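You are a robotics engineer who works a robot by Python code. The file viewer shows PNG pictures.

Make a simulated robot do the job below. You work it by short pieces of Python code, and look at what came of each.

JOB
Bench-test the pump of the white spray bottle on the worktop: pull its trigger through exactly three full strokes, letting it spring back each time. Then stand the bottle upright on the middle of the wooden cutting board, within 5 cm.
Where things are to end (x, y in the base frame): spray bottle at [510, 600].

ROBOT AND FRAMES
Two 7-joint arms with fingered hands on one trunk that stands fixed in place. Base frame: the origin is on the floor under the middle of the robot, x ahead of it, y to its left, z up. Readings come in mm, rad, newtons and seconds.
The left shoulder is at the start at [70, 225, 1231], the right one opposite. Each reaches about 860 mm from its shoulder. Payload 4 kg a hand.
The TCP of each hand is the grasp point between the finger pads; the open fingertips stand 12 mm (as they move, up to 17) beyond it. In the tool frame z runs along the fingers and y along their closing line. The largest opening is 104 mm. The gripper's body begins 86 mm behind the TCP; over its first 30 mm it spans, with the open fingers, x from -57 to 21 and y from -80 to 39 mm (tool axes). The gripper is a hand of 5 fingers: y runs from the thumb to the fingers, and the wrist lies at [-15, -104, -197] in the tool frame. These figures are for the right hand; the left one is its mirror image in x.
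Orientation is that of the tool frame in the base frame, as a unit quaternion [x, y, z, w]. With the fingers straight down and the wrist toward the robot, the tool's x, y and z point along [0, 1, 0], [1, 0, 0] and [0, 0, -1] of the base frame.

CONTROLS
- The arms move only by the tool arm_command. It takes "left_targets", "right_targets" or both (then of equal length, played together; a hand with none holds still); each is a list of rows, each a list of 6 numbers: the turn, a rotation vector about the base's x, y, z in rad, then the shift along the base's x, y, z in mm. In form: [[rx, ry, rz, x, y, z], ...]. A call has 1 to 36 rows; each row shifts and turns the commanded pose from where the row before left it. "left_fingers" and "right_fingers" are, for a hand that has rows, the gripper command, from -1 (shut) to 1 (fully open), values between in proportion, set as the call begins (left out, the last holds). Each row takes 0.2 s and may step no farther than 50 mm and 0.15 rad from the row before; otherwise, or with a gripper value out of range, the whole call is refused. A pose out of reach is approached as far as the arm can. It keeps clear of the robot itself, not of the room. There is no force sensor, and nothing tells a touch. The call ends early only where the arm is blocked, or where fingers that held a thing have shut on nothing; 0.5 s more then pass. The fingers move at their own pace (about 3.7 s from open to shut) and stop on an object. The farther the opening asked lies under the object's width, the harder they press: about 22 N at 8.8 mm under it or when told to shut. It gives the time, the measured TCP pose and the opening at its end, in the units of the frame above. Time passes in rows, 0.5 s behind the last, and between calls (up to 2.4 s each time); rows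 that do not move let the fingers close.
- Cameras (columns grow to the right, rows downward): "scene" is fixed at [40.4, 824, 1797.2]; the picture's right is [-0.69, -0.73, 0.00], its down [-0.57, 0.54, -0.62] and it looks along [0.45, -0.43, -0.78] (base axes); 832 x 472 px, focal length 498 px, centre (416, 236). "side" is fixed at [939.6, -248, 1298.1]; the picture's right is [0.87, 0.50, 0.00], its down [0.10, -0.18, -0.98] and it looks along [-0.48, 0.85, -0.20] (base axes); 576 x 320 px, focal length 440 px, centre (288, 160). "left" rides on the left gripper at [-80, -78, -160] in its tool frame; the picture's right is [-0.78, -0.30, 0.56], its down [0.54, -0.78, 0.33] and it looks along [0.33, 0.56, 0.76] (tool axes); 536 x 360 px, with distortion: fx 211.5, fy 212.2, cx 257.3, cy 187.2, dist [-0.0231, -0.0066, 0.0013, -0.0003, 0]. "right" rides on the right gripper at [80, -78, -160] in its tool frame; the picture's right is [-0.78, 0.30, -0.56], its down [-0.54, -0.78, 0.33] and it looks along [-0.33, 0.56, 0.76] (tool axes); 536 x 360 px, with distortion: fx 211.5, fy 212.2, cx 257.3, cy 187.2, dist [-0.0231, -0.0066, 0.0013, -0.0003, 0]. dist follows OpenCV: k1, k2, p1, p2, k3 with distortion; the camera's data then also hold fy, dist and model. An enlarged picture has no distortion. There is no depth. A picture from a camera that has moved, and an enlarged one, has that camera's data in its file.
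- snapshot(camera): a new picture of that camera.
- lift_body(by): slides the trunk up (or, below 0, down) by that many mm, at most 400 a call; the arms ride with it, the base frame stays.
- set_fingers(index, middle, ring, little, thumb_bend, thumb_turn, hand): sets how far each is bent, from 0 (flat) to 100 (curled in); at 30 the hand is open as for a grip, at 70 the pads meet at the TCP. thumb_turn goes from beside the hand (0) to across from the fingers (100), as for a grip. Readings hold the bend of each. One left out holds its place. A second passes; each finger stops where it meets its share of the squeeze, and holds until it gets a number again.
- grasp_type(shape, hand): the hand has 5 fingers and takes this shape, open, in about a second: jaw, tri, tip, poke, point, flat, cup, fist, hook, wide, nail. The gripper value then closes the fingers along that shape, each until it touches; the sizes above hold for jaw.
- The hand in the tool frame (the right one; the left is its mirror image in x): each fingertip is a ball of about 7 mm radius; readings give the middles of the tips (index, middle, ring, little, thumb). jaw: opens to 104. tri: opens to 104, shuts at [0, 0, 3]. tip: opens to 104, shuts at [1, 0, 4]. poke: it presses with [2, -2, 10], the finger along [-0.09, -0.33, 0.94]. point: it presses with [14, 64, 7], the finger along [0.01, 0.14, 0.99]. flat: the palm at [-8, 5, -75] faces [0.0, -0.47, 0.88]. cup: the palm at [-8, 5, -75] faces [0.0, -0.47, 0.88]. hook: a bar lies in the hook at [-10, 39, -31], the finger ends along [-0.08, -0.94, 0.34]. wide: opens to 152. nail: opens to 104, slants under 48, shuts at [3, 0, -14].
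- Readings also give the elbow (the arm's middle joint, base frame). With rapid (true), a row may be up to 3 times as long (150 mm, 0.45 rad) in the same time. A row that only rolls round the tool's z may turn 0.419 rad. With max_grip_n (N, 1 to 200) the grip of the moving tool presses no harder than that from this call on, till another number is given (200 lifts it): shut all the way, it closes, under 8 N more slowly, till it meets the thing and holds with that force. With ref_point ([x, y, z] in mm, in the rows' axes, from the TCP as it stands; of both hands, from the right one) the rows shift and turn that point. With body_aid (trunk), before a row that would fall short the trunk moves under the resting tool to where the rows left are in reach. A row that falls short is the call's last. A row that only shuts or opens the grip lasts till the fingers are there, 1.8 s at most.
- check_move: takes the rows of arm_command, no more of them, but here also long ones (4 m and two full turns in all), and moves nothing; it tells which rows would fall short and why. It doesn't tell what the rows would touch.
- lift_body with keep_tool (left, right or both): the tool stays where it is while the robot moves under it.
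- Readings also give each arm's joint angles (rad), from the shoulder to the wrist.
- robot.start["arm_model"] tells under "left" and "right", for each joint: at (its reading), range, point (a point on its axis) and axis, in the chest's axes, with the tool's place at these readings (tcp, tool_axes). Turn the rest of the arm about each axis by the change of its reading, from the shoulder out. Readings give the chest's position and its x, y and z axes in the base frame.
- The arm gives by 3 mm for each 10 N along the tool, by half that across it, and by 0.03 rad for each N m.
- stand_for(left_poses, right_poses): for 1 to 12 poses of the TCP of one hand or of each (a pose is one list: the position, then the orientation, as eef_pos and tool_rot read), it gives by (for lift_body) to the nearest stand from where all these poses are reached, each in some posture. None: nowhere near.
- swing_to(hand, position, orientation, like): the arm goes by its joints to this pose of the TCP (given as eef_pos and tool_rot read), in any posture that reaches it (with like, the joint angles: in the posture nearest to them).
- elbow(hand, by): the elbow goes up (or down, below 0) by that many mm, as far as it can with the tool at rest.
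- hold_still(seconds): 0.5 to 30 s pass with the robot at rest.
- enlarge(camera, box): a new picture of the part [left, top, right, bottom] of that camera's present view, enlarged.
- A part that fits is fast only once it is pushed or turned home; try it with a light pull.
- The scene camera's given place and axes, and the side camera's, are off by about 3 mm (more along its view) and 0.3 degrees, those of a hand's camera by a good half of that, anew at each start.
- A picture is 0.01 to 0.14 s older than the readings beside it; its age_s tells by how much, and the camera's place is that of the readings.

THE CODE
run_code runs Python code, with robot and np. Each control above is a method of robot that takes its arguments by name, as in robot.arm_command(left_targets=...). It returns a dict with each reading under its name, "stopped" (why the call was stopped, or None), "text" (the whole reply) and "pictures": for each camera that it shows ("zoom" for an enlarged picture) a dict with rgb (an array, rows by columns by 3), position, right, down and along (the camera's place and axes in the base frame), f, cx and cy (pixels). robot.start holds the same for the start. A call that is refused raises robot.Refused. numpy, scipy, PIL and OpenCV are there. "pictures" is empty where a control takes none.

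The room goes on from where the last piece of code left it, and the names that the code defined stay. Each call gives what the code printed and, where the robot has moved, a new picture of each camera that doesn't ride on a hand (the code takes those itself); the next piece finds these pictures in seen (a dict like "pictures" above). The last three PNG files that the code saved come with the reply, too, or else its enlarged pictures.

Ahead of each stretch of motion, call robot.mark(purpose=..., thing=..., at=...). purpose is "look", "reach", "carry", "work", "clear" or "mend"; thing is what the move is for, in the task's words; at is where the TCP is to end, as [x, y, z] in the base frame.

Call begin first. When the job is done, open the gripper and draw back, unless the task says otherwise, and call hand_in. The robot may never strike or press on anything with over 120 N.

Request:
begin()

```text
The code runs in /workdir/runs/start0.
time_s: 0.0
left_eef_pos: [346.6, 503.5, 1226.6]
left_tool_rot: [0.708, 0.706, 0.0, 0.001]
left_grip_width: 103.7
left_shape: jaw
left_bend: [30.0, 30.0, 30.0, 30.0, 30.0, 97.0]
left_fingertips: [[-6.7, 58.1, 3.1], [11.7, 58.2, 4.2], [27.8, 59.2, 0.0], [42.4, 56.7, -18.7], [0.0, -59.4, 2.3]]
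left_joint angles: [-0.264, 1.339, 1.192, 1.958, 1.538, -1.874, 0.178]
left_elbow: [65.7, 550.1, 1176.1]
right_eef_pos: [483.6, 82.1, 1281.6]
right_tool_rot: [0.707, 0.707, 0.0, 0.0]
right_grip_width: 103.7
right_shape: jaw
right_bend: [30.0, 30.0, 30.0, 30.0, 30.0, 97.0]
right_fingertips: [[6.3, 58.6, 3.5], [-11.6, 59.1, 3.8], [-28.1, 59.0, -0.6], [-43.2, 57.2, -19.0], [0.3, -59.3, 2.0]]
right_joint angles: [2.114, 0.084, -1.408, 1.515, -1.684, 1.719, -1.724]
right_elbow: [349.4, -232.3, 1404.9]
trunk travel left (down, up): [-726.0, 214.0]
chest position: [-0.4, -0.5, 1230.4]
chest axes: [[1.0, 0.0, -0.0002], [0.0, 1.0, -0.0002], [0.0002, 0.0002, 1.0]]
at 0 s; pictures: scene, side
```

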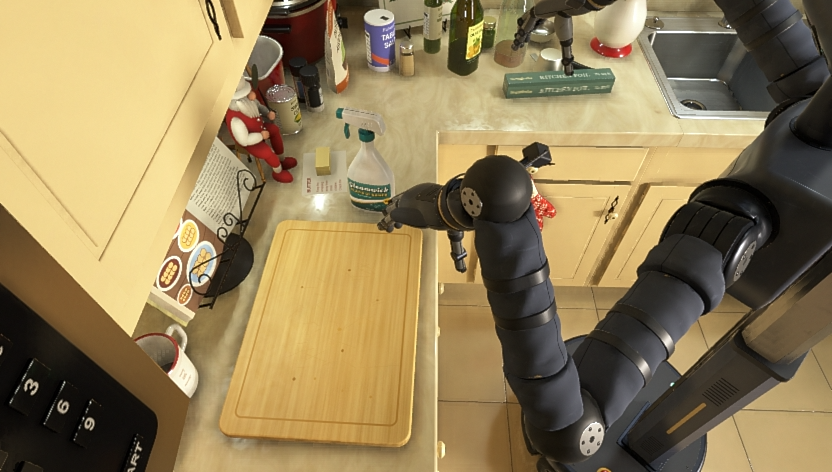

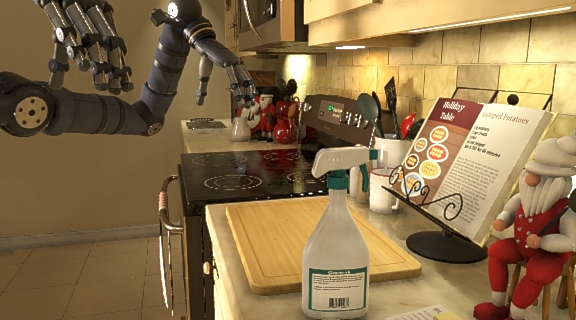

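```python
print(robot.start.keys())
for k,v in robot.start['pictures'].items():
    print(k,{a:b for a,b in v.items() if a!='rgb'})
print(robot.start['arm_model'])
a=robot.enlarge(camera='scene',box=[290,90,430,230])
b=robot.enlarge(camera='side',box=[270,125,420,320])
c=robot.enlarge(camera='side',box=[300,135,396,205])
for r in (a,b,c):
    print(r['text']); print({k:(v if k!='rgb' else v.shape) for k,v in r['pictures']['zoom'].items()})
```

```text
dict_keys(['stopped', 'text', 'time_s', 'left_eef_pos', 'left_tool_rot', 'left_grip_width', 'left_shape', 'left_bend', 'left_fingertips', 'left_joint angles', 'left_elbow', 'right_eef_pos', 'right_tool_rot', 'right_grip_width', 'right_shape', 'right_bend', 'right_fingertips', 'right_joint angles', 'right_elbow', 'trunk travel left (down, up)', 'chest position', 'chest axes', 'pictures', 'arm_model'])
scene {'position': array([  40.4,  824. , 1797.2]), 'right': array([-0.6856, -0.728 ,  0.    ]), 'down': array([-0.5707,  0.5374, -0.6209]), 'along': array([ 0.452 , -0.4257, -0.7839]), 'f': 497.5, 'cx': 416.0, 'cy': 236.0, 'age_s': 0.077}
right {'position': array([ 406.2,  162.7, 1442.6]), 'right': array([ 0.2935, -0.7771,  0.5566]), 'down': array([-0.7773, -0.533 , -0.3342]), 'along': array([ 0.5564, -0.3346, -0.7606]), 'f': 211.5, 'cx': 257.3, 'cy': 187.2, 'fy': 212.2, 'dist': array([-0.0231, -0.0066,  0.0013, -0.0003,  0.    ]), 'model': 'radial', 'age_s': 0.024}
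left {'position': array([ 268.2,  423.2, 1386.1]), 'right': array([-0.2953, -0.7766, -0.5564]), 'down': array([-0.777 ,  0.5342, -0.3333]), 'along': array([ 0.556 ,  0.3339, -0.7611]), 'f': 211.5, 'cx': 257.3, 'cy': 187.2, 'fy': 212.2, 'dist': array([-0.0231, -0.0066,  0.0013, -0.0003,  0.    ]), 'model': 'radial', 'age_s': 0.039}
side {'position': array([ 939.6, -248. , 1298.1]), 'right': array([0.8687, 0.4953, 0.    ]), 'down': array([ 0.1009, -0.1769, -0.979 ]), 'along': array([-0.485 ,  0.8505, -0.2037]), 'f': 439.6, 'cx': 288.0, 'cy': 160.0, 'age_s': 0.097}
{'left': {'at': [-0.26302, 1.33867, 1.19223, 1.95826, 1.53816, -1.87361, 0.17837], 'range': [[-1.15192, 2.96706], [-0.40143, 2.56563], [-2.56563, 2.56563], [0.03491, 2.51327], [-2.86234, 2.86234], [-2.00713, 2.00713], [-3.00197, 3.00197]], 'point': [[69.8, 154.7, 0.1], [69.8, 224.7, 0.1], [63.9, 321.1, -21.8], [61.9, 550.1, -57.6], [121.9, 552.9, 23.9], [242.2, 517.1, 193.3], [275.3, 517.1, 149.3]], 'axis': [[0.0, -1.0, -0.0002], [0.9657, 0.0001, -0.2598], [0.0598, -0.9732, 0.2219], [0.8038, -0.0849, -0.5888], [-0.5706, 0.1699, -0.8035], [-0.142, -0.984, -0.1073], [-0.6019, -0.0002, 0.7986]], 'slides': [False, False, False, False, False, False, False], 'tcp': [346.6, 502.2, -4.0], 'tool_axes': [[0.0002, 1.0, 0.0005], [1.0, -0.0002, 0.0001], [0.0001, 0.0005, -1.0]]}, 'right': {'at': [2.1129, 0.08343, -1.40796, 1.51547, -1.68354, 1.71845, -1.72491], 'range': [[-1.15192, 2.96706], [-0.40143, 2.56563], [-2.56563, 2.56563], [0.03491, 2.51327], [-2.86234, 2.86234], [-2.00713, 2.00713], [-3.00197, 3.00197]], 'point': [[69.8, -155.3, 0.0], [69.8, -225.3, 0.0], [154.3, -233.5, 50.9], [351.2, -233.2, 173.4], [371.7, -139.0, 204.2], [378.8, 67.0, 248.4], [411.9, 67.0, 204.5]], 'axis': [[0.0, -1.0, -0.0002], [0.5161, 0.0002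, -0.8565], [0.8536, -0.0834, 0.5143], [-0.5208, -0.1618, 0.8382], [0.034, 0.9772, 0.2097], [-0.789, 0.155, -0.5945], [0.6018, 0.0, -0.7986]], 'slides': [False, False, False, False, False, False, False], 'tcp': [483.3, 82.1, 51.2], 'tool_axes': [[0.0013, 1.0, 0.0009], [1.0, -0.0013, 0.0], [0.0, 0.0009, -1.0]]}}
3.37 times; it has an f, cx and cy of its own
{'position': array([  40.4,  824. , 1797.2]), 'right': array([-0.6856, -0.728 ,  0.    ]), 'down': array([-0.5707,  0.5374, -0.6209]), 'along': array([ 0.452 , -0.4257, -0.7839]), 'f': 1677.2, 'cx': 604.8, 'cy': 492.2, 'age_s': 0.077, 'rgb': (472, 832, 3)}
1.64 times; it has an f, cx and cy of its own
{'position': array([ 939.6, -248. , 1298.1]), 'right': array([0.8687, 0.4953, 0.    ]), 'down': array([ 0.1009, -0.1769, -0.979 ]), 'along': array([-0.485 ,  0.8505, -0.2037]), 'f': 721.4, 'cx': 194.5, 'cy': 57.4, 'age_s': 0.097, 'rgb': (320, 576, 3)}
4.57 times; it has an f, cx and cy of its own
{'position': array([ 939.6, -248. , 1298.1]), 'right': array([0.8687, 0.4953, 0.    ]), 'down': array([ 0.1009, -0.1769, -0.979 ]), 'along': array([-0.485 ,  0.8505, -0.2037]), 'f': 2009.6, 'cx': 13.7, 'cy': 114.3, 'age_s': 0.097, 'rgb': (320, 576, 3)}
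at 0 s; pictures: 002_zoom.png, 003_zoom.png, 004_zoom.png
```

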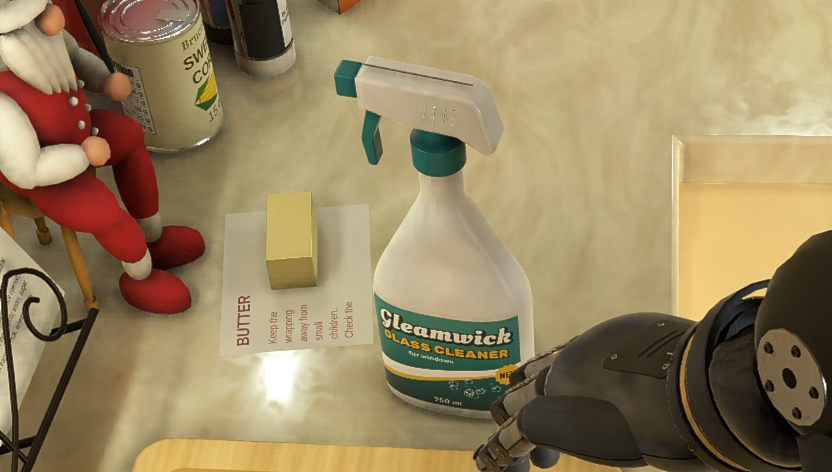

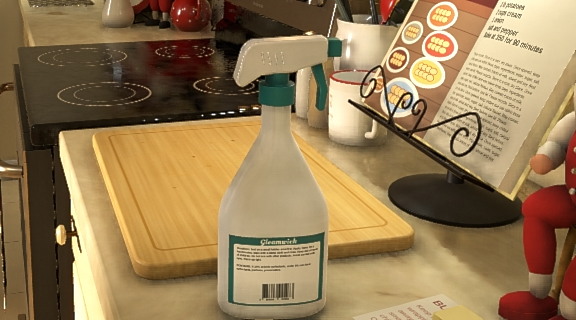

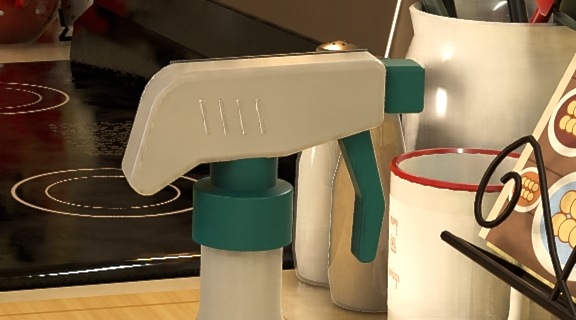

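```python
from PIL import Image
import cv2
from scipy.spatial.transform import Rotation as Rot
np.set_printoptions(precision=3,suppress=True,linewidth=160)
def ray(c,u,v):
    if 'dist' in c and c.get('dist') is not None:
        K=np.array([[c['f'],0,c['cx']],[0,c.get('fy',c['f']),c['cy']],[0,0,1.]])
        x,y=cv2.undistortPoints(np.array([[[u,v]]],float),K,np.array(c['dist'],float))[0,0]
    else:
        x=(u-c['cx'])/c['f'];y=(v-c['cy'])/c['f']
    d=c['along']+x*c['right']+y*c['down']
    return np.array(c['position'],float),d/np.linalg.norm(d)
def tri(*obs):
    A=np.zeros((3,3));b=np.zeros(3);R=[]
    for c,u,v in obs:
        p,d=ray(c,u,v);M=np.eye(3)-np.outer(d,d);A+=M;b+=M@p;R.append((p,M))
    X=np.linalg.solve(A,b)
    return X,[round(float(np.linalg.norm(M@(X-p))),1) for p,M in R]
def onz(c,u,v,z):
    p,d=ray(c,u,v);return p+d*(z-p[2])/d[2]
def onplane(c,u,v,P,n):
    p,d=ray(c,u,v);return p+d*((P-p)@n)/(d@n)
def proj(c,X):
    X=np.array(X,float)-c['position']
    x=X@c['right']/(X@c['along']);y=X@c['down']/(X@c['along'])
    if 'dist' in c and c.get('dist') is not None:
        k1,k2,p1,p2,k3=c['dist'];r2=x*x+y*y;f=1+k1*r2+k2*r2*r2+k3*r2**3
        x,y=x*f+2*p1*x*y+p2*(r2+2*x*x),y*f+p1*(r2+2*y*y)+2*p2*x*y
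    return np.array([c['cx']+c['f']*x,c['cy']+c.get('fy',c['f'])*y]).T
def zoom(cam,box): return robot.enlarge(camera=cam,box=[int(round(x)) for x in box])['pictures']['zoom']
def save(c,name,s=1):
    im=Image.fromarray(np.array(c['rgb'] if isinstance(c,dict) else c).astype(np.uint8))
    if s!=1: im=im.resize((int(im.width*s),int(im.height*s)),Image.BICUBIC)
    im.save(name)
A1=a['pictures']['zoom'];B1=b['pictures']['zoom'];C1=c['pictures']['zoom']
S0=robot.start['pictures']
A2=zoom('scene',[325,97,400,172])
C2=zoom('side',[305,141,385,194])
save(A2,'A2.png',2);save(C2,'C2.png',2)
save(np.vstack([S0['left']['rgb'],S0['right']['rgb']]),'hands.png',1.6)
```

```text
at 0 s; pictures: A2.png, C2.png, hands.png
```

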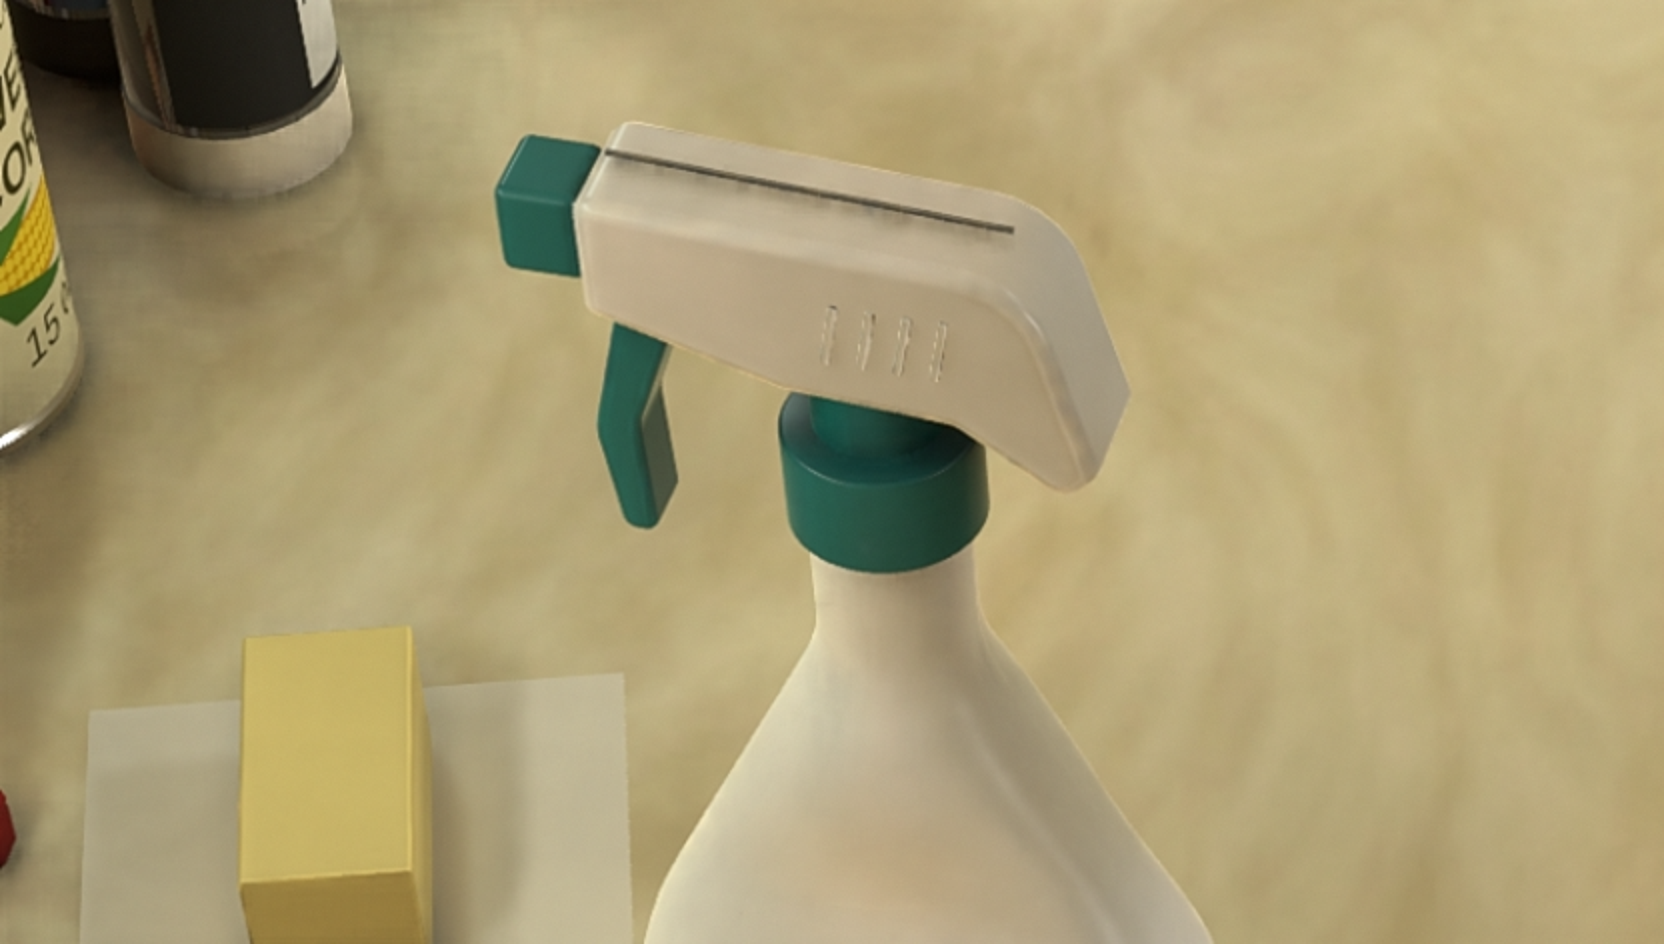

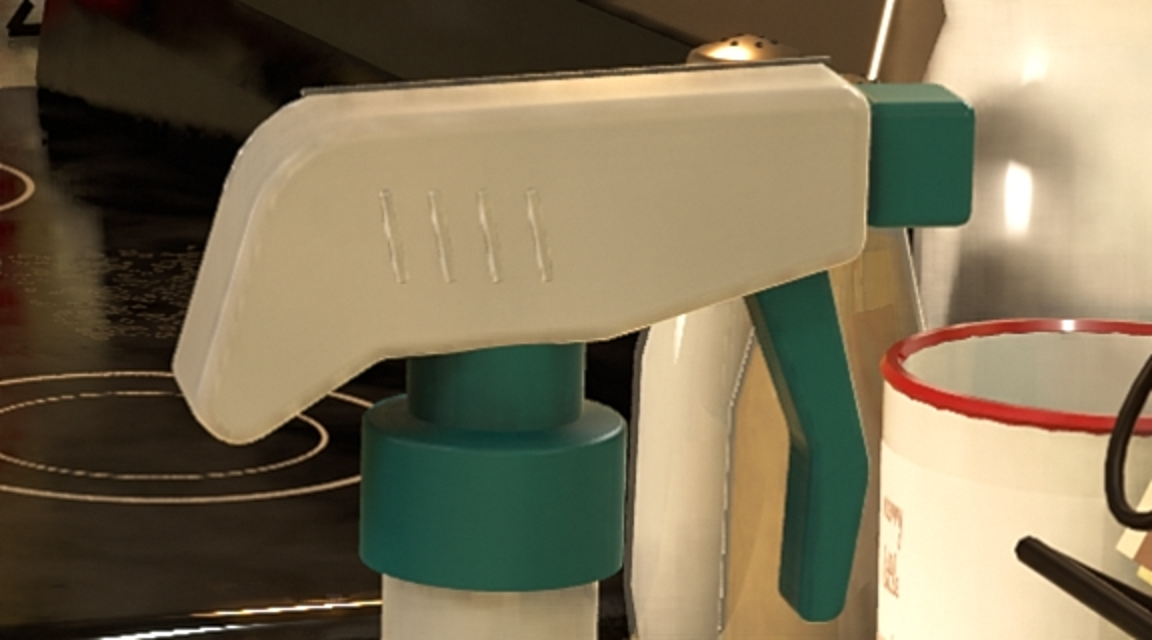

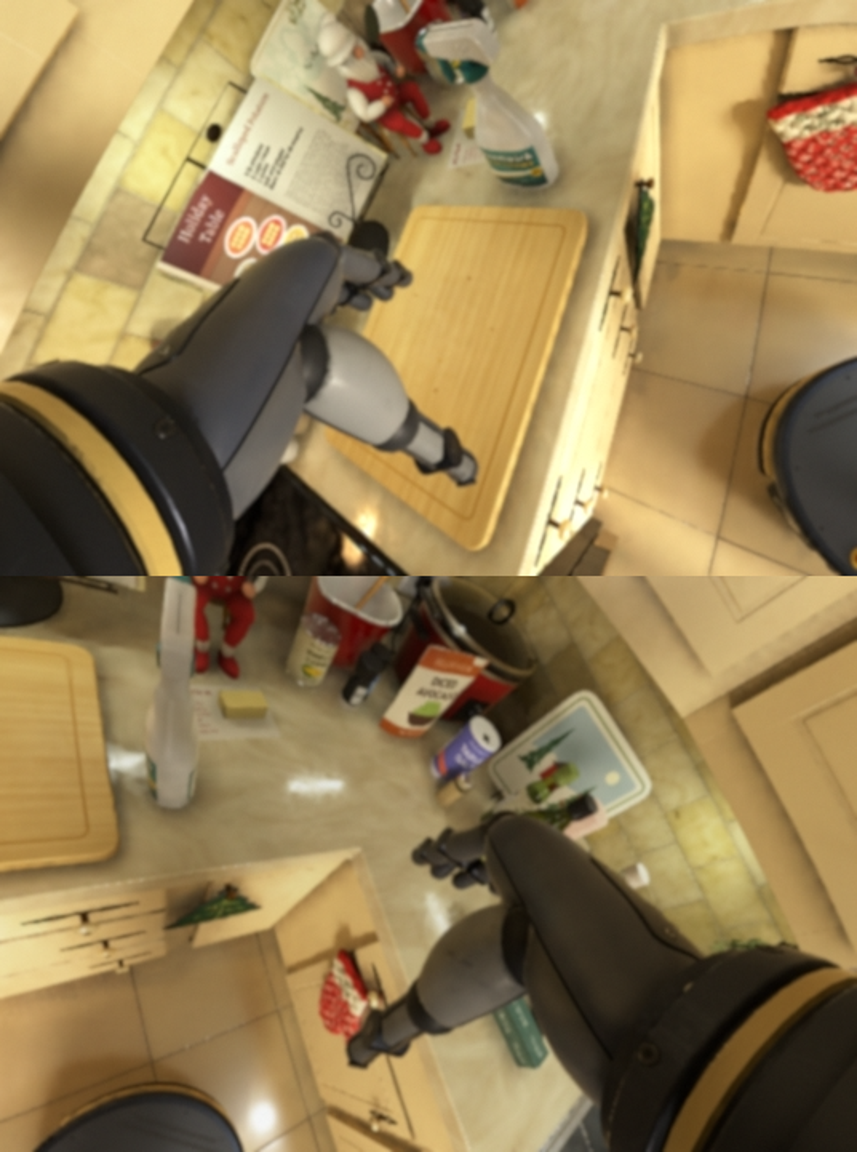

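```python
F,e1=tri((A2,606/2,152/2),(C2,829/2,59/2));Bk,e2=tri((A2,1014/2,230/2),(C2,302/2,92/2))
print(F,e1,Bk,e2)
u=F-Bk;u[2]=0;u/=np.linalg.norm(u);print('dir',u,np.degrees(np.arctan2(u[1],u[0])))
T,e=tri((A2,650/2,505/2),(C2,812/2,610/2));print('trig tip',T,e)
Cc,e=tri((A2,882/2,425/2),(C2,494/2,420/2));print('collar top',Cc,e)
Cb,e=tri((A2,888/2,510/2),(C2,492/2,555/2));print('collar bot',Cb,e)
n=np.array([-u[1],u[0],0])
O=np.array([Cc[0],Cc[1],0])
def loc(X): X=np.array(X)-O;return np.array([X@u,X@n,X[...,2]]).T
print(loc(F),loc(Bk),loc(T))
for name,(x,y) in dict(tail=(205,425),tailback=(185,385),back_top=(255,150),nose=(960,160),trig_root_f=(815,270),trig_knee_f=(855,455),trig_knee_b=(797,450),trig_tip_f=(832,610),trig_tip_b=(792,605),collar_l=(361,480),collar_r=(625,480),neck_l=(383,610),neck_r=(598,610),up_l=(407,380),up_r=(585,380)).items():
    print(name,loc(onplane(C2,x/2,y/2,O,n)))
for name,(x,y) in dict(neckbl=(261,125),neckbr=(291,125),sh_l=(222,195),sh_r=(325,195),l=(218,250),r=(328,250),bl=(218,305),br=(326,303)).items():
    print(name,loc(onplane(B1,x,y,O,n)))
L1=zoom('left',[240,0,370,130]);R1=zoom('right',[50,0,200,150]);
save(np.vstack([L1['rgb'],R1['rgb']]),'hands.png',2)
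A3=zoom('scene',[200,200,440,460]);save(A3,'A3.png',2)
B3=zoom('side',[200,180,450,320]);save(B3,'B3.png',2)
```

```text
[ 719.933  375.594 1185.079] [1.2, 1.2] [ 665.215  338.794 1181.652] [1.2, 1.2]
dir [0.83  0.558 0.   ] 33.92286968726223
trig tip [ 720.418  375.922 1114.02 ] [1.4, 1.4]
collar top [ 685.518  353.102 1139.249] [1.0, 1.0]
collar bot [ 685.651  353.394 1121.676] [1.1, 1.1]
[  41.109   -0.543 1185.079] [ -24.832   -0.543 1181.652] [  41.695   -0.541 1114.02 ]
tail [ -37.442   -0.    1138.852]
tailback [ -40.021   -0.    1144.041]
back_top [ -31.634   -0.    1173.803]
nose [  57.325    0.    1171.264]
trig_root_f [  39.393    0.    1157.466]
trig_knee_f [  45.399    0.    1133.439]
trig_knee_b [  37.924    0.    1134.229]
trig_tip_f [  43.191   -0.    1113.163]
trig_tip_b [  37.999   -0.    1113.931]
collar_l [ -17.606   -0.    1131.377]
collar_r [  16.017    0.    1130.737]
neck_l [ -14.489   -0.    1114.372]
neck_r [  13.036   -0.    1113.795]
up_l [ -12.026   -0.    1144.191]
up_r [  10.555   -0.    1143.794]
neckbl [ -14.97     0.    1099.004]
neckbr [  13.423   -0.    1098.359]
sh_l [ -51.067   -0.    1030.563]
sh_r [  48.451    0.    1027.513]
l [-54.508  -0.    974.195]
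r [ 53.577   0.    970.183]
bl [-54.118  -0.    915.775]
br [ 53.74   -0.    913.235]
at 0 s; pictures: hands.png, A3.png, B3.png
```

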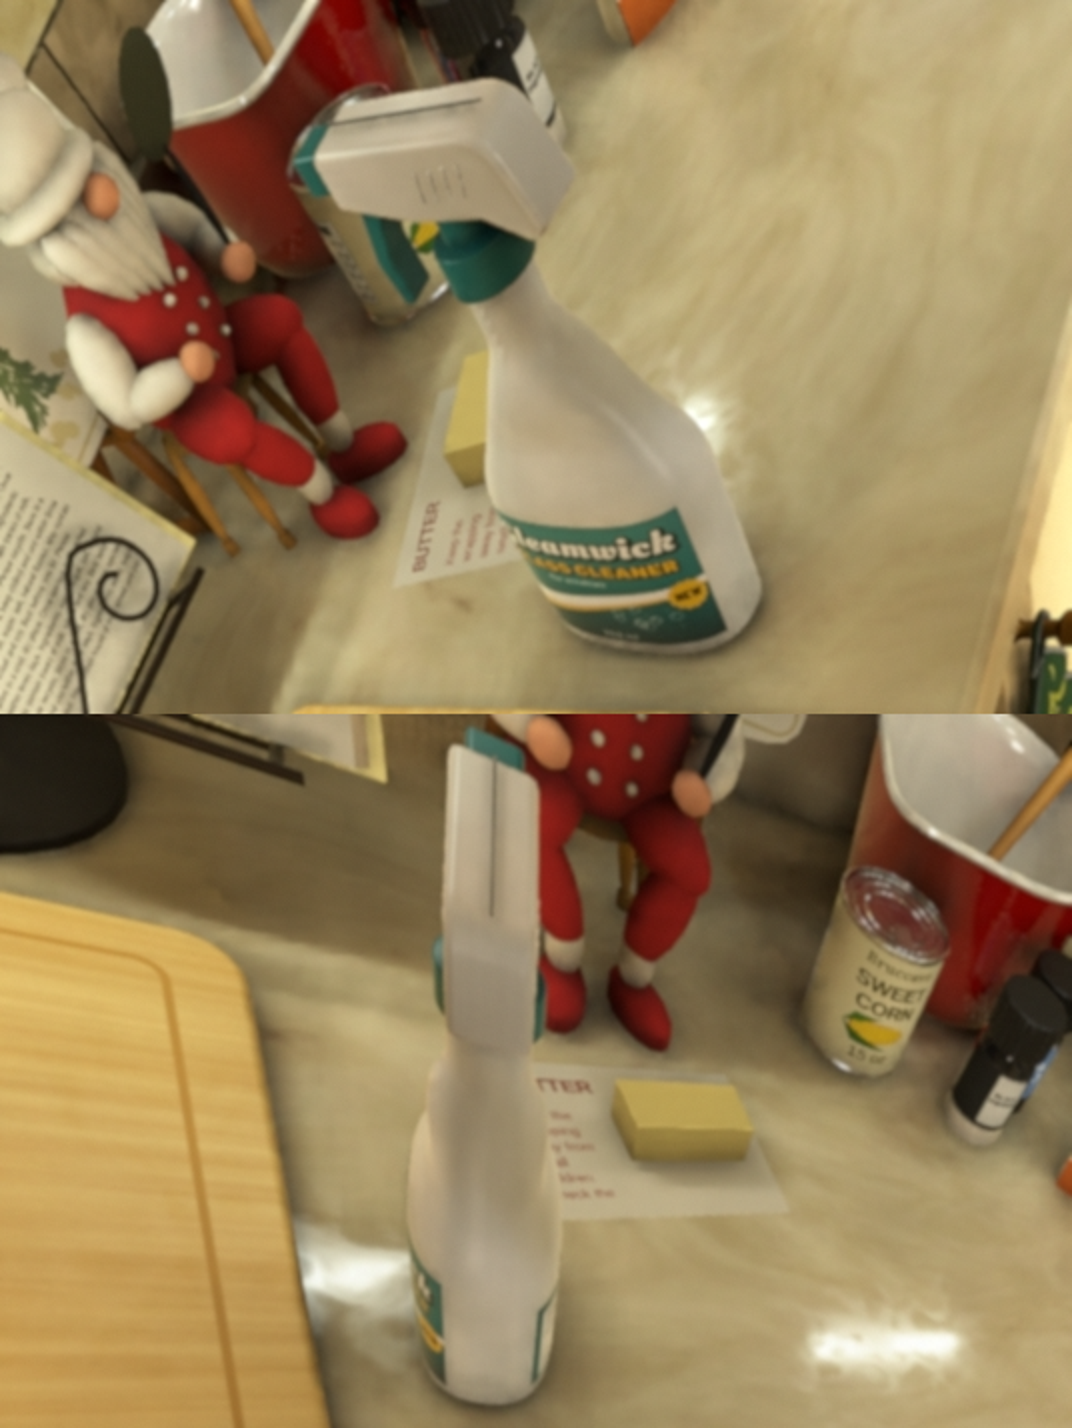

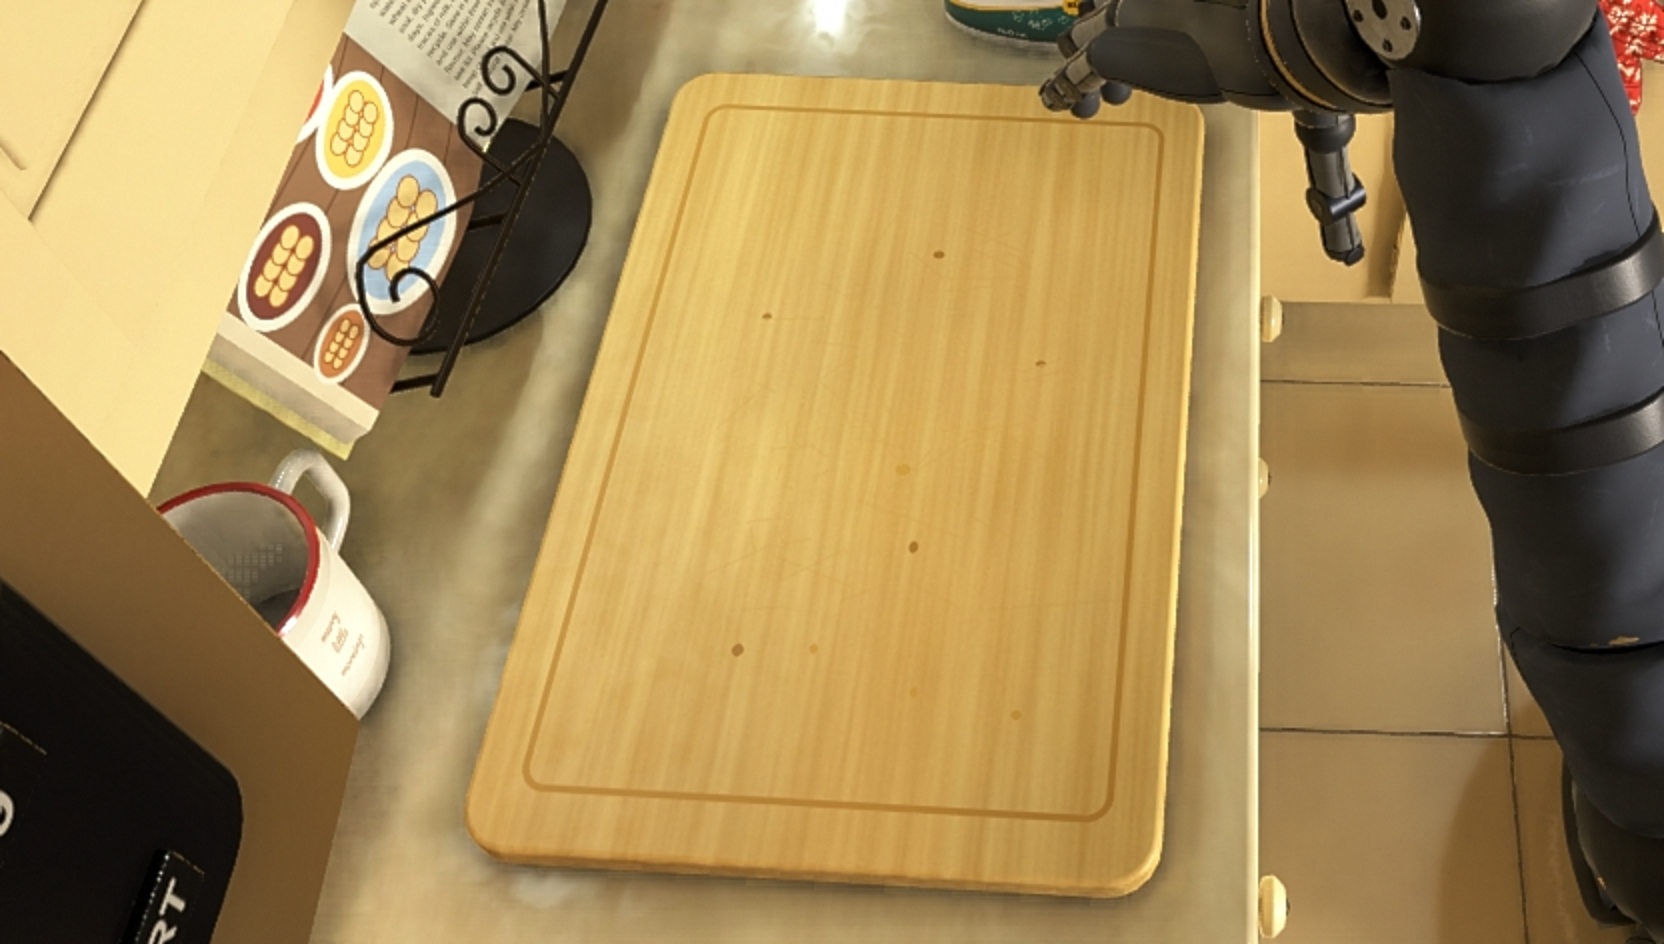

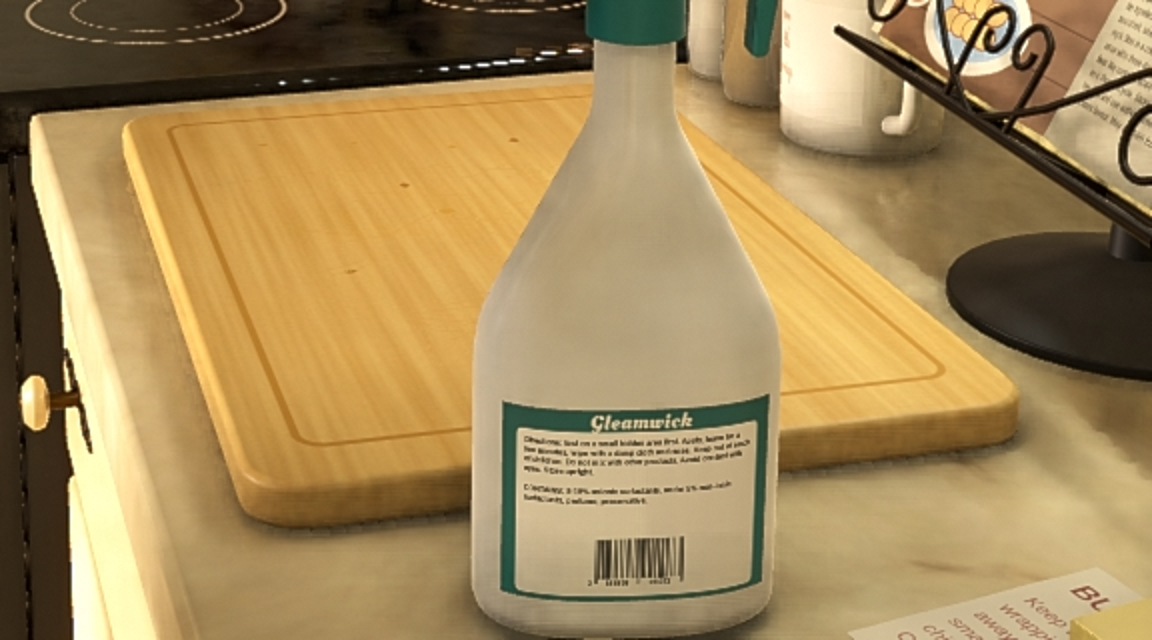

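```python
for (p,q) in [((1040,363),(351,271)),((913,547),(405,185)),((738,650),(513,140)),((903,469),(446,211))]:
    print('board spot',tri((A3,p[0]/2,p[1]/2),(B3,q[0]/2,q[1]/2)))
print('seam front 4cam',tri((A2,606/2,152/2),(C2,829/2,59/2),(L1,329/2,124/2),(R1,497/2,(757-714)/2*720/714)))
print('seam back 4cam',tri((A2,1014/2,230/2),(C2,302/2,92/2),(L1,482/2,101/2),(R1,492/2,(916-714)/2)))
print('hands only',tri((L1,329/2,124/2),(R1,497/2,(757-714)/2)),tri((L1,482/2,101/2),(R1,492/2,(916-714)/2)))
print(L1['rgb'].shape)
H1=zoom('side',[150,0,290,120]);save(H1,'H1.png',2)
H2=zoom('side',[10,0,160,110]);save(H2,'H2.png',2)
N1=zoom('scene',[295,140,355,200]);save(np.rot90(N1['rgb'],-1),'N1.png',1)
```

```text
board spot (array([470.676, 523.574, 934.271]), [1.5, 1.5])
board spot (array([432.214, 642.588, 933.844]), [1.4, 1.4])
board spot (array([448.004, 739.976, 933.806]), [1.5, 1.5])
board spot (array([470.705, 618.696, 934.029]), [1.8, 1.8])
seam front 4cam (array([ 721.647,  372.96 , 1185.373]), [2.4, 1.8, 1.9, 2.5])
seam back 4cam (array([ 666.566,  336.741, 1181.727]), [2.0, 1.5, 1.8, 2.0])
hands only (array([ 721.762,  372.033, 1186.381]), [1.9, 1.9]) (array([ 666.447,  336.04 , 1182.479]), [1.7, 1.7])
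(357, 536, 3)
at 0 s; pictures: H1.png, H2.png, N1.png
```

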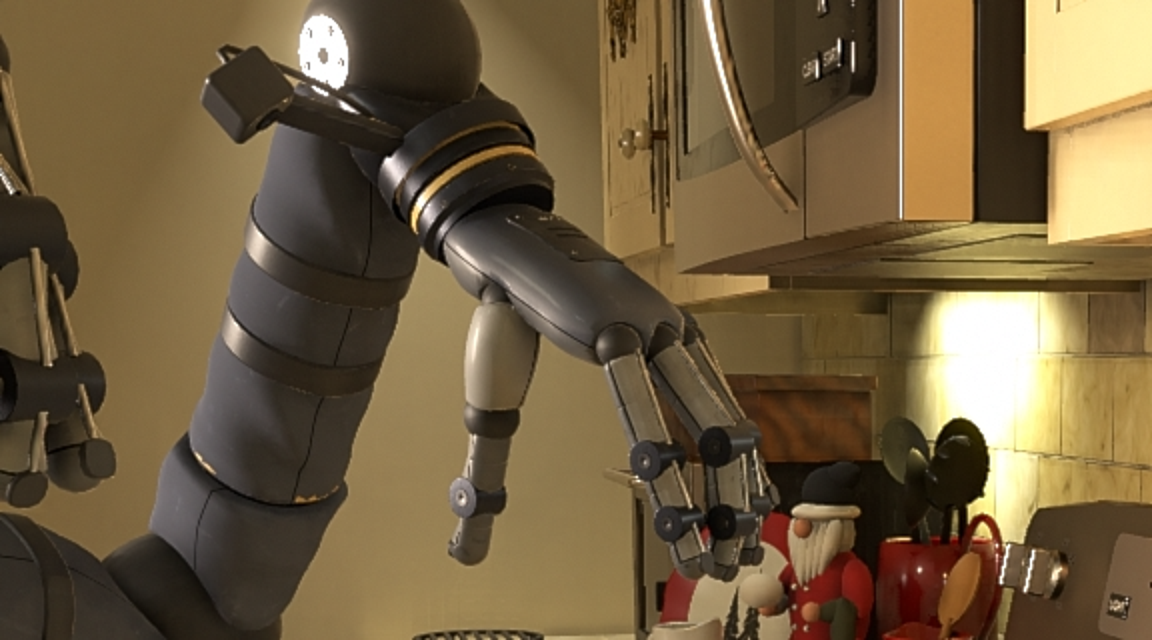

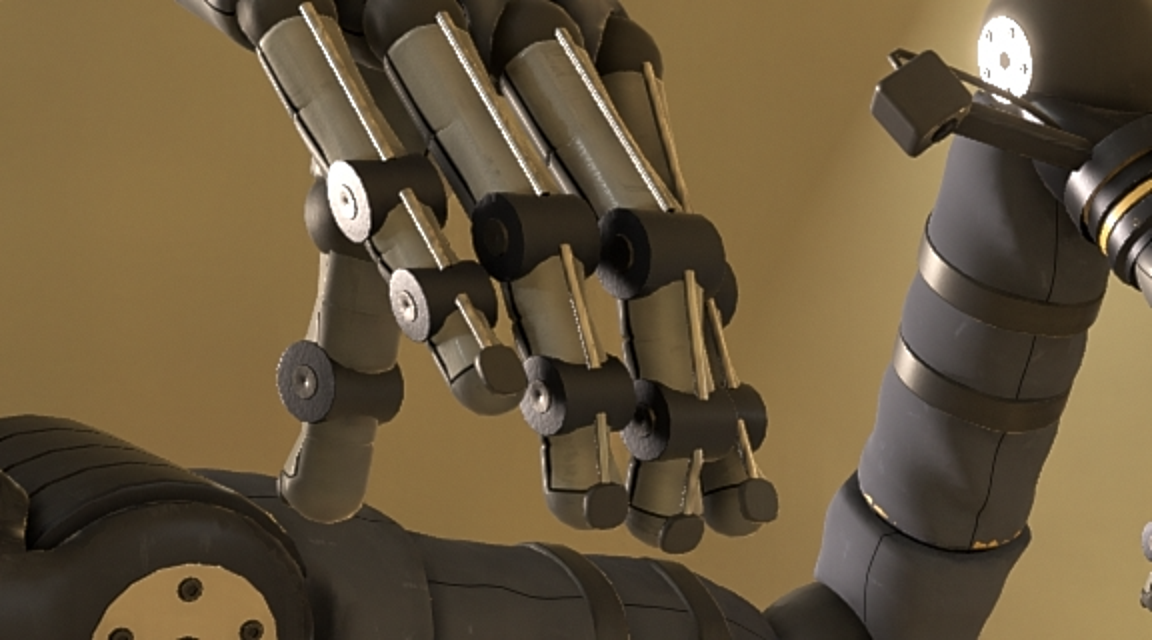

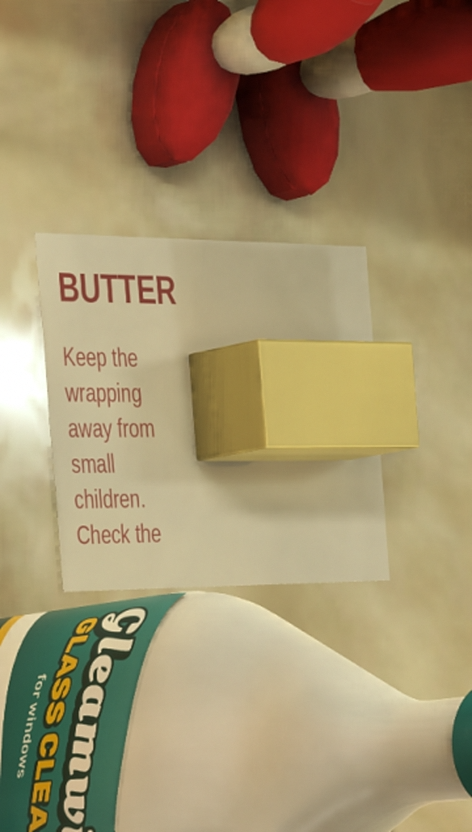

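```python
cs=[onz(A3,x/2,y/2,934) for x,y in [(710,105),(1163,125),(1108,820),(522,786)]]
print(np.array(cs),np.mean(cs,0))
print('butter',onz(S0['scene'],323,160,930),loc(onz(S0['scene'],323,160,930)))
print('paper corner',tri((A1,220,355),(B3,1102/2,567/2)),tri((A1,220,355),(B3,1102/2,567/2),(L1,394/2,586/2)))
print('paper corner2',tri((A1,373,344),(B3,848/2,634/2)))
print('paper corner3',tri((A1,368,204),(R1,788/2,(1212-714)/2)))
O=np.array([687.0,351.0,0]);up=np.array([0,0,1.])
def W(a,b,z): return O+a*u+b*n+z*up
Rg=np.column_stack([-up,u,-n]);print(np.linalg.det(Rg))
st=robot.start
def pose(r,h='left'): return np.array(r[h+'_eef_pos'],float),Rot.from_quat(r[h+'_tool_rot']).as_matrix()
def rows_from(ps,Rs):
    return [list(map(float,np.r_[Rot.from_matrix(Rs[i+1]@Rs[i].T).as_rotvec(),ps[i+1]-ps[i]])) for i in range(len(ps)-1)]
def bez(P,t):
    P=[np.array(p,float) for p in P]
    while len(P)>1: P=[(1-t)*P[i]+t*P[i+1] for i in range(len(P)-1)]
    return P[0]
def sm(t): t=np.clip(t,0,1);return t*t*(3-2*t)
def slerp(Ra,Rb,t): return Rot.from_rotvec(Rot.from_matrix(Rb@Ra.T).as_rotvec()*t).as_matrix()@Ra
def path(P,Ra,Rb,N):
    ts=[sm(i/N) for i in range(N+1)]
    return [bez(P,t) for t in ts],[slerp(Ra,Rb,t) for t in ts]
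p0,R0=pose(st)
pre=W(12,55,1129)
ps,Rs=path([p0,W(-60,230,1190),W(12,150,1129),pre],R0,Rg,18)
rows=rows_from(ps,Rs);print(np.array(ps),np.linalg.norm(np.array(rows)[:,:3],axis=1).max())
print(robot.check_move(left_targets=rows)['text'])
AM=st['arm_model']['left'];chest=np.array(st['chest position'])
def fk(q):
    R=np.eye(3);t=np.zeros(3);pts=[]
    for i in range(7):
        p=np.array(AM['point'][i]);pts.append(R@p+t+chest)
        Ri=Rot.from_rotvec(np.array(AM['axis'][i])*(q[i]-AM['at'][i])).as_matrix()
        t=R@(p-Ri@p)+t;R=R@Ri
    return R@np.array(AM['tcp'])+t+chest,R@np.array(AM['tool_axes']).T,pts
def ik(p,R,q):
    q=np.array(q,float);rg=np.array(AM['range'])
    def err(q):
        a,b,_=fk(q);return np.r_[(p-a)/300,Rot.from_matrix(R@b.T).as_rotvec()]
    for _ in range(30):
        e=err(q)
        if np.linalg.norm(e)<1e-4:break
        J=np.array([(e-err(q+1e-5*np.eye(7)[i]))/1e-5 for i in range(7)]).T
        q=np.clip(q+J.T@np.linalg.solve(J@J.T+1e-4*np.eye(6),e),rg[:,0],rg[:,1])
    return q,np.linalg.norm(e)
def Rz(d): return Rot.from_euler('z',d,degrees=True).as_matrix()
ps2,Rs2=path([pre,W(12,0,1129)],Rg,Rg,2)
ps3,Rs3=path([ps2[-1],W(0,0,1112)],Rg,Rz(55)@Rg,4)
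ps4,Rs4=path([ps3[-1],W(0,0,1200),[510,600,1200],[510,600,1132]],Rs3[-1],Rz(55)@Rg,6)
PP=ps+ps2[1:]+ps3[1:]+ps4[1:];RR=Rs+Rs2[1:]+Rs3[1:]+Rs4[1:]
q=AM['at']
for p,R in zip(PP,RR):
    q,e=ik(p,R,q);_,_,pts=fk(q);print(p.round(),q.round(2),round(e,3),'elb',pts[3].round(),'wr',pts[5].round())
print(robot.check_move(left_targets=rows_from(PP,RR))['text'])
```

```text
[[751.852 552.578 934.   ]
 [548.792 359.967 934.   ]
 [261.771 662.17  934.   ]
 [463.792 853.678 934.   ]] [506.552 607.098 934.   ]
butter [880.284 356.19  930.   ] [ 163.338 -106.133  930.   ]
paper corner (array([829.354, 459.235, 914.061]), [1.0, 1.0]) (array([830.05 , 456.322, 914.518]), [3.2, 1.2, 3.1])
paper corner2 (array([762.523, 371.952, 913.484]), [1.6, 1.6])
paper corner3 (array([886.239, 281.464, 912.972]), [0.9, 0.9])
0.9999999999999999
[[ 346.6    503.5   1226.6  ]
 [ 350.926  503.623 1225.615]
 [ 363.089  503.89  1222.752]
 [ 381.707  504.061 1218.1  ]
 [ 405.278  503.815 1211.749]
 [ 432.279  502.793 1203.859]
 [ 461.243  500.645 1194.701]
 [ 490.83   497.061 1184.673]
 [ 519.869  491.817 1174.276]
 [ 547.396  484.804 1164.075]
 [ 572.665  476.062 1154.63 ]
 [ 595.156  465.8   1146.428]
 [ 614.555  454.411 1139.812]
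 [ 630.737  442.469 1134.937]
 [ 643.723  430.709 1131.743]
 [ 653.633  419.996 1129.969]
 [ 660.627  411.261 1129.212]
 [ 664.833  405.431 1129.014]
 [ 666.263  403.335 1129.   ]] 0.13735778283896938
every row is in reach
left fingertips at the last pose, as now bent (base frame): [[716.0, 432.0, 1135.0], [718.0, 432.0, 1118.0], [716.0, 436.0, 1101.0], [703.0, 450.0, 1086.0], [619.0, 368.0, 1129.0]]
[ 347.  504. 1227.] [-0.26  1.34  1.19  1.95  1.54 -1.87  0.17] 0.0 elb [  61.  550. 1173.] wr [ 242.  519. 1424.]
[ 351.  504. 1226.] [-0.27  1.34  1.18  1.94  1.54 -1.85  0.18] 0.0 elb [  62.  550. 1173.] wr [ 245.  521. 1422.]
[ 363.  504. 1223.] [-0.27  1.35  1.16  1.91  1.55 -1.8   0.19] 0.0 elb [  62.  550. 1175.] wr [ 255.  528. 1417.]
[ 382.  504. 1218.] [-0.28  1.35  1.11  1.87  1.56 -1.73  0.21] 0.0 elb [  63.  550. 1177.] wr [ 270.  538. 1409.]
[ 405.  504. 1212.] [-0.29  1.37  1.05  1.82  1.59 -1.62  0.24] 0.0 elb [  64.  551. 1180.] wr [ 288.  550. 1397.]
[ 432.  503. 1204.] [-0.31  1.39  0.98  1.76  1.63 -1.5   0.27] 0.0 elb [  66.  552. 1185.] wr [ 308.  562. 1380.]
[ 461.  501. 1195.] [-0.33  1.41  0.9   1.69  1.7  -1.35  0.3 ] 0.0 elb [  69.  552. 1191.] wr [ 329.  574. 1360.]
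[ 491.  497. 1185.] [-0.35  1.44  0.81  1.63  1.79 -1.19  0.31] 0.0 elb [  73.  553. 1199.] wr [ 350.  584. 1335.]
[ 520.  492. 1174.] [-0.37  1.48  0.7   1.57  1.92 -1.01  0.31] 0.0 elb [  78.  554. 1210.] wr [ 371.  591. 1308.]
[ 547.  485. 1164.] [-0.41  1.54  0.58  1.52  2.11 -0.82  0.27] 0.0 elb [  86.  554. 1226.] wr [ 389.  594. 1279.]
[ 573.  476. 1155.] [-0.49  1.63  0.49  1.48  2.42 -0.63  0.14] 0.0 elb [  98.  553. 1247.] wr [ 406.  592. 1249.]
[ 595.  466. 1146.] [-0.67  1.7   0.52  1.46  2.81 -0.5  -0.08] 0.0 elb [ 115.  550. 1261.] wr [ 421.  586. 1220.]
[ 615.  454. 1140.] [-1.15  1.7   1.03  1.44  2.86 -0.43 -0.16] 0.11 elb [ 127.  549. 1245.] wr [ 435.  575. 1210.]
[ 631.  442. 1135.] [-1.15  1.71  1.15  1.47  2.86 -0.33 -0.33] 0.498 elb [ 130.  549. 1249.] wr [ 440.  562. 1250.]
[ 644.  431. 1132.] [-1.15  1.66  1.42  1.58  2.86 -0.18 -0.76] 0.919 elb [ 117.  551. 1248.] wr [ 416.  540. 1330.]
[ 654.  420. 1130.] [ 1.03  0.02  1.19  1.44 -2.58  1.65 -2.98] 0.0 elb [ 355.  248. 1066.] wr [ 460.  533. 1134.]
[ 661.  411. 1129.] [ 1.03 -0.02  1.22  1.45 -2.57  1.61 -2.97] 0.0 elb [ 356.  235. 1066.] wr [ 465.  520. 1123.]
[ 665.  405. 1129.] [ 1.03 -0.05  1.24  1.45 -2.56  1.59 -2.96] 0.0 elb [ 356.  226. 1067.] wr [ 468.  512. 1116.]
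[ 666.  403. 1129.] [ 1.03 -0.06  1.24  1.46 -2.56  1.58 -2.95] 0.0 elb [ 357.  223. 1067.] wr [ 469.  509. 1114.]
[ 682.  381. 1129.] [ 1.04 -0.11  1.23  1.46 -2.58  1.53 -2.96] 0.0 elb [ 357.  206. 1069.] wr [ 485.  486. 1114.]
[ 697.  358. 1129.] [ 1.05 -0.16  1.21  1.45 -2.6   1.48 -2.97] 0.0 elb [ 357.  190. 1072.] wr [ 500.  463. 1114.]
[ 695.  357. 1126.] [ 1.02 -0.27  1.22  1.58 -2.65  1.35 -2.96] 0.0 elb [ 349.  156. 1068.] wr [ 485.  431. 1111.]
[ 692.  354. 1120.] [ 0.83 -0.4   1.    1.76 -2.72  0.93 -2.79] 0.05 elb [ 306.  111. 1030.] wr [ 466.  365. 1108.]
[ 689.  352. 1115.] [ 0.79 -0.4   0.94  1.84 -2.86  0.52 -2.67] 0.438 elb [ 298.  110. 1020.] wr [ 451.  360. 1122.]
[ 687.  351. 1112.] [ 0.92 -0.4   1.1   1.97 -2.86  0.35 -2.93] 0.967 elb [ 322.  112. 1050.] wr [ 411.  392. 1151.]
[ 684.  355. 1130.] [ 0.99 -0.4   1.14  2.04 -2.86  0.39 -2.98] 1.081 elb [ 333.  112. 1066.] wr [ 389.  399. 1173.]
[ 657.  393. 1163.] [ 1.12 -0.4   1.26  2.11 -2.86  0.56 -3.  ] 0.963 elb [ 352.  113. 1101.] wr [ 363.  411. 1189.]
[ 598.  476. 1180.] [ 1.23 -0.4   1.42  2.07 -2.86  0.86 -3.  ] 0.362 elb [ 364.  113. 1131.] wr [ 366.  421. 1176.]
[ 540.  558. 1171.] [ 1.18 -0.28  1.45  2.06 -2.86  1.1  -2.95] 0.037 elb [ 368.  152. 1108.] wr [ 340.  458. 1156.]
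[ 513.  596. 1146.] [ 1.11 -0.16  1.51  2.01 -2.79  1.18 -2.95] 0.0 elb [ 365.  192. 1086.] wr [ 314.  495. 1131.]
[ 510.  600. 1132.] [ 1.09 -0.15  1.53  1.99 -2.75  1.17 -2.97] 0.0 elb [ 361.  195. 1078.] wr [ 311.  499. 1117.]
every row is in reach
left fingertips at the last pose, as now bent (base frame): [[514.0, 657.0, 1138.0], [515.0, 658.0, 1121.0], [511.0, 659.0, 1104.0], [492.0, 657.0, 1089.0], [511.0, 540.0, 1132.0]]
at 0 s; pictures: scene, side
```

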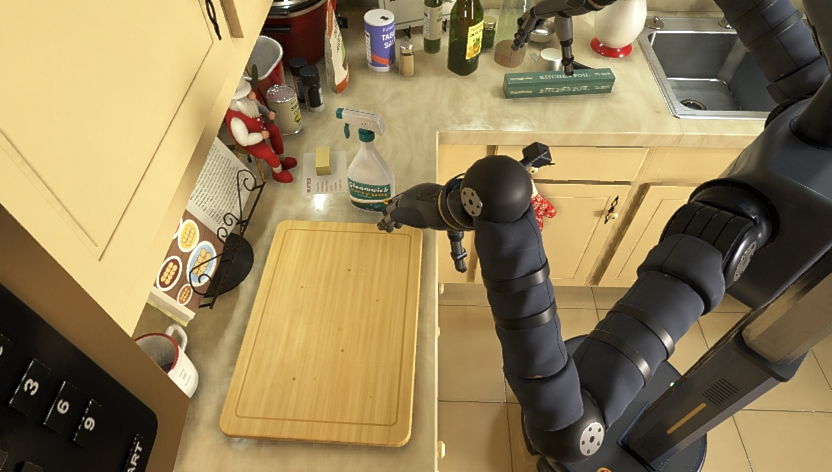

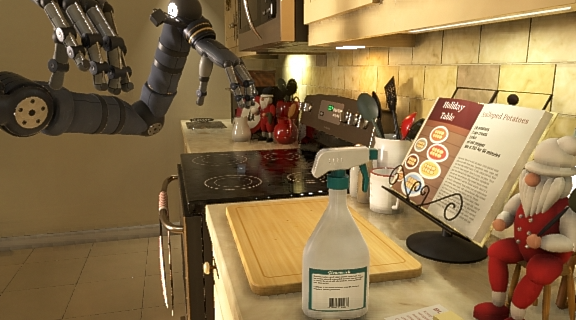

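```python
robot.mark(purpose='reach',thing='trigger of the spray bottle',at=[float(x) for x in W(14,5,1128)])
r=robot.grasp_type(shape='tri',hand='left')
p0,R0=pose(r)
pre=W(14,48,1128)
ps,Rs=path([p0,W(-60,230,1190),W(14,140,1128),pre],R0,Rg,18)
r=robot.arm_command(left_targets=rows_from(ps,Rs),left_fingers=0.6)
cmdp,cmdR=pre.copy(),Rg.copy()
print(r['text'])
def tips(r):
    p,R=pose(r);return np.array(r['left_fingertips'])@R.T+p
print(loc(pose(r)[0]),Rot.from_matrix(pose(r)[1]@Rg.T).as_rotvec());print(loc(tips(r)))
def draw(c,pts,s=2,rad=7):
    im=cv2.resize(np.array(c['rgb']).astype(np.uint8),None,fx=s,fy=s,interpolation=cv2.INTER_CUBIC)
    for X in pts:
        x,y=proj(c,X)*s;rr=rad*c['f']*s/((X-c['position'])@c['along'])
        cv2.circle(im,(int(round(x)),int(round(y))),int(round(rr)),(255,0,255),1)
    return im
Cz=zoom('side',[290,135,400,215]);Az=zoom('scene',[320,95,420,175]);Lz=robot.snapshot(camera='left')['pictures']['left']
save(draw(Cz,tips(r)),'c.png');save(draw(Az,tips(r)),'a.png');save(draw(Lz,tips(r)),'l.png')
```

```text
time_s: 5.6
left_eef_pos: [671.9, 398.2, 1127.8]
left_tool_rot: [0.332, 0.626, -0.334, 0.622]
left_grip_width: 81.7
left_shape: tri
left_bend: [38.0, 38.0, 95.0, 96.0, 39.0, 98.0]
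left_fingertips: [[-9.2, 48.9, 3.3], [8.6, 48.6, 4.2], [25.5, -6.6, -56.3], [37.1, -7.1, -62.1], [-0.2, -49.4, 4.4]]
left_joint angles: [0.41, 0.827, -0.026, 1.45, 1.751, -0.51, 0.686]
left_elbow: [175.5, 469.8, 1035.0]
right_eef_pos: [483.5, 82.5, 1281.5]
right_tool_rot: [0.707, 0.707, 0.0, 0.0]
right_grip_width: 103.7
right_shape: jaw
right_bend: [30.0, 30.0, 30.0, 30.0, 30.0, 97.0]
right_fingertips: [[6.3, 58.6, 3.5], [-11.6, 59.1, 3.8], [-28.1, 59.0, -0.6], [-43.2, 57.2, -19.0], [0.3, -59.3, 2.0]]
right_joint angles: [2.114, 0.082, -1.408, 1.513, -1.682, 1.719, -1.726]
right_elbow: [350.8, -230.1, 1404.7]
left joints allow a turn about the tool's z of: [1.396, -2.094]
trunk travel left (down, up): [-726.0, 214.0]
chest position: [-0.6, -0.5, 1230.0]
chest axes: [[1.0, 0.0, 0.0], [0.0, 1.0, -0.0003], [0.0, 0.0003, 1.0]]
[  13.811   47.593 1127.8  ] [ 0.     0.006 -0.002]
[[  62.752   44.177 1136.736]
 [  62.359   43.343 1118.934]
 [   7.175  103.997 1102.54 ]
 [   6.625  109.84  1090.965]
 [ -35.594   43.275 1128.239]]
at 6 s; pictures: scene, side, c.png, a.png, l.png
```

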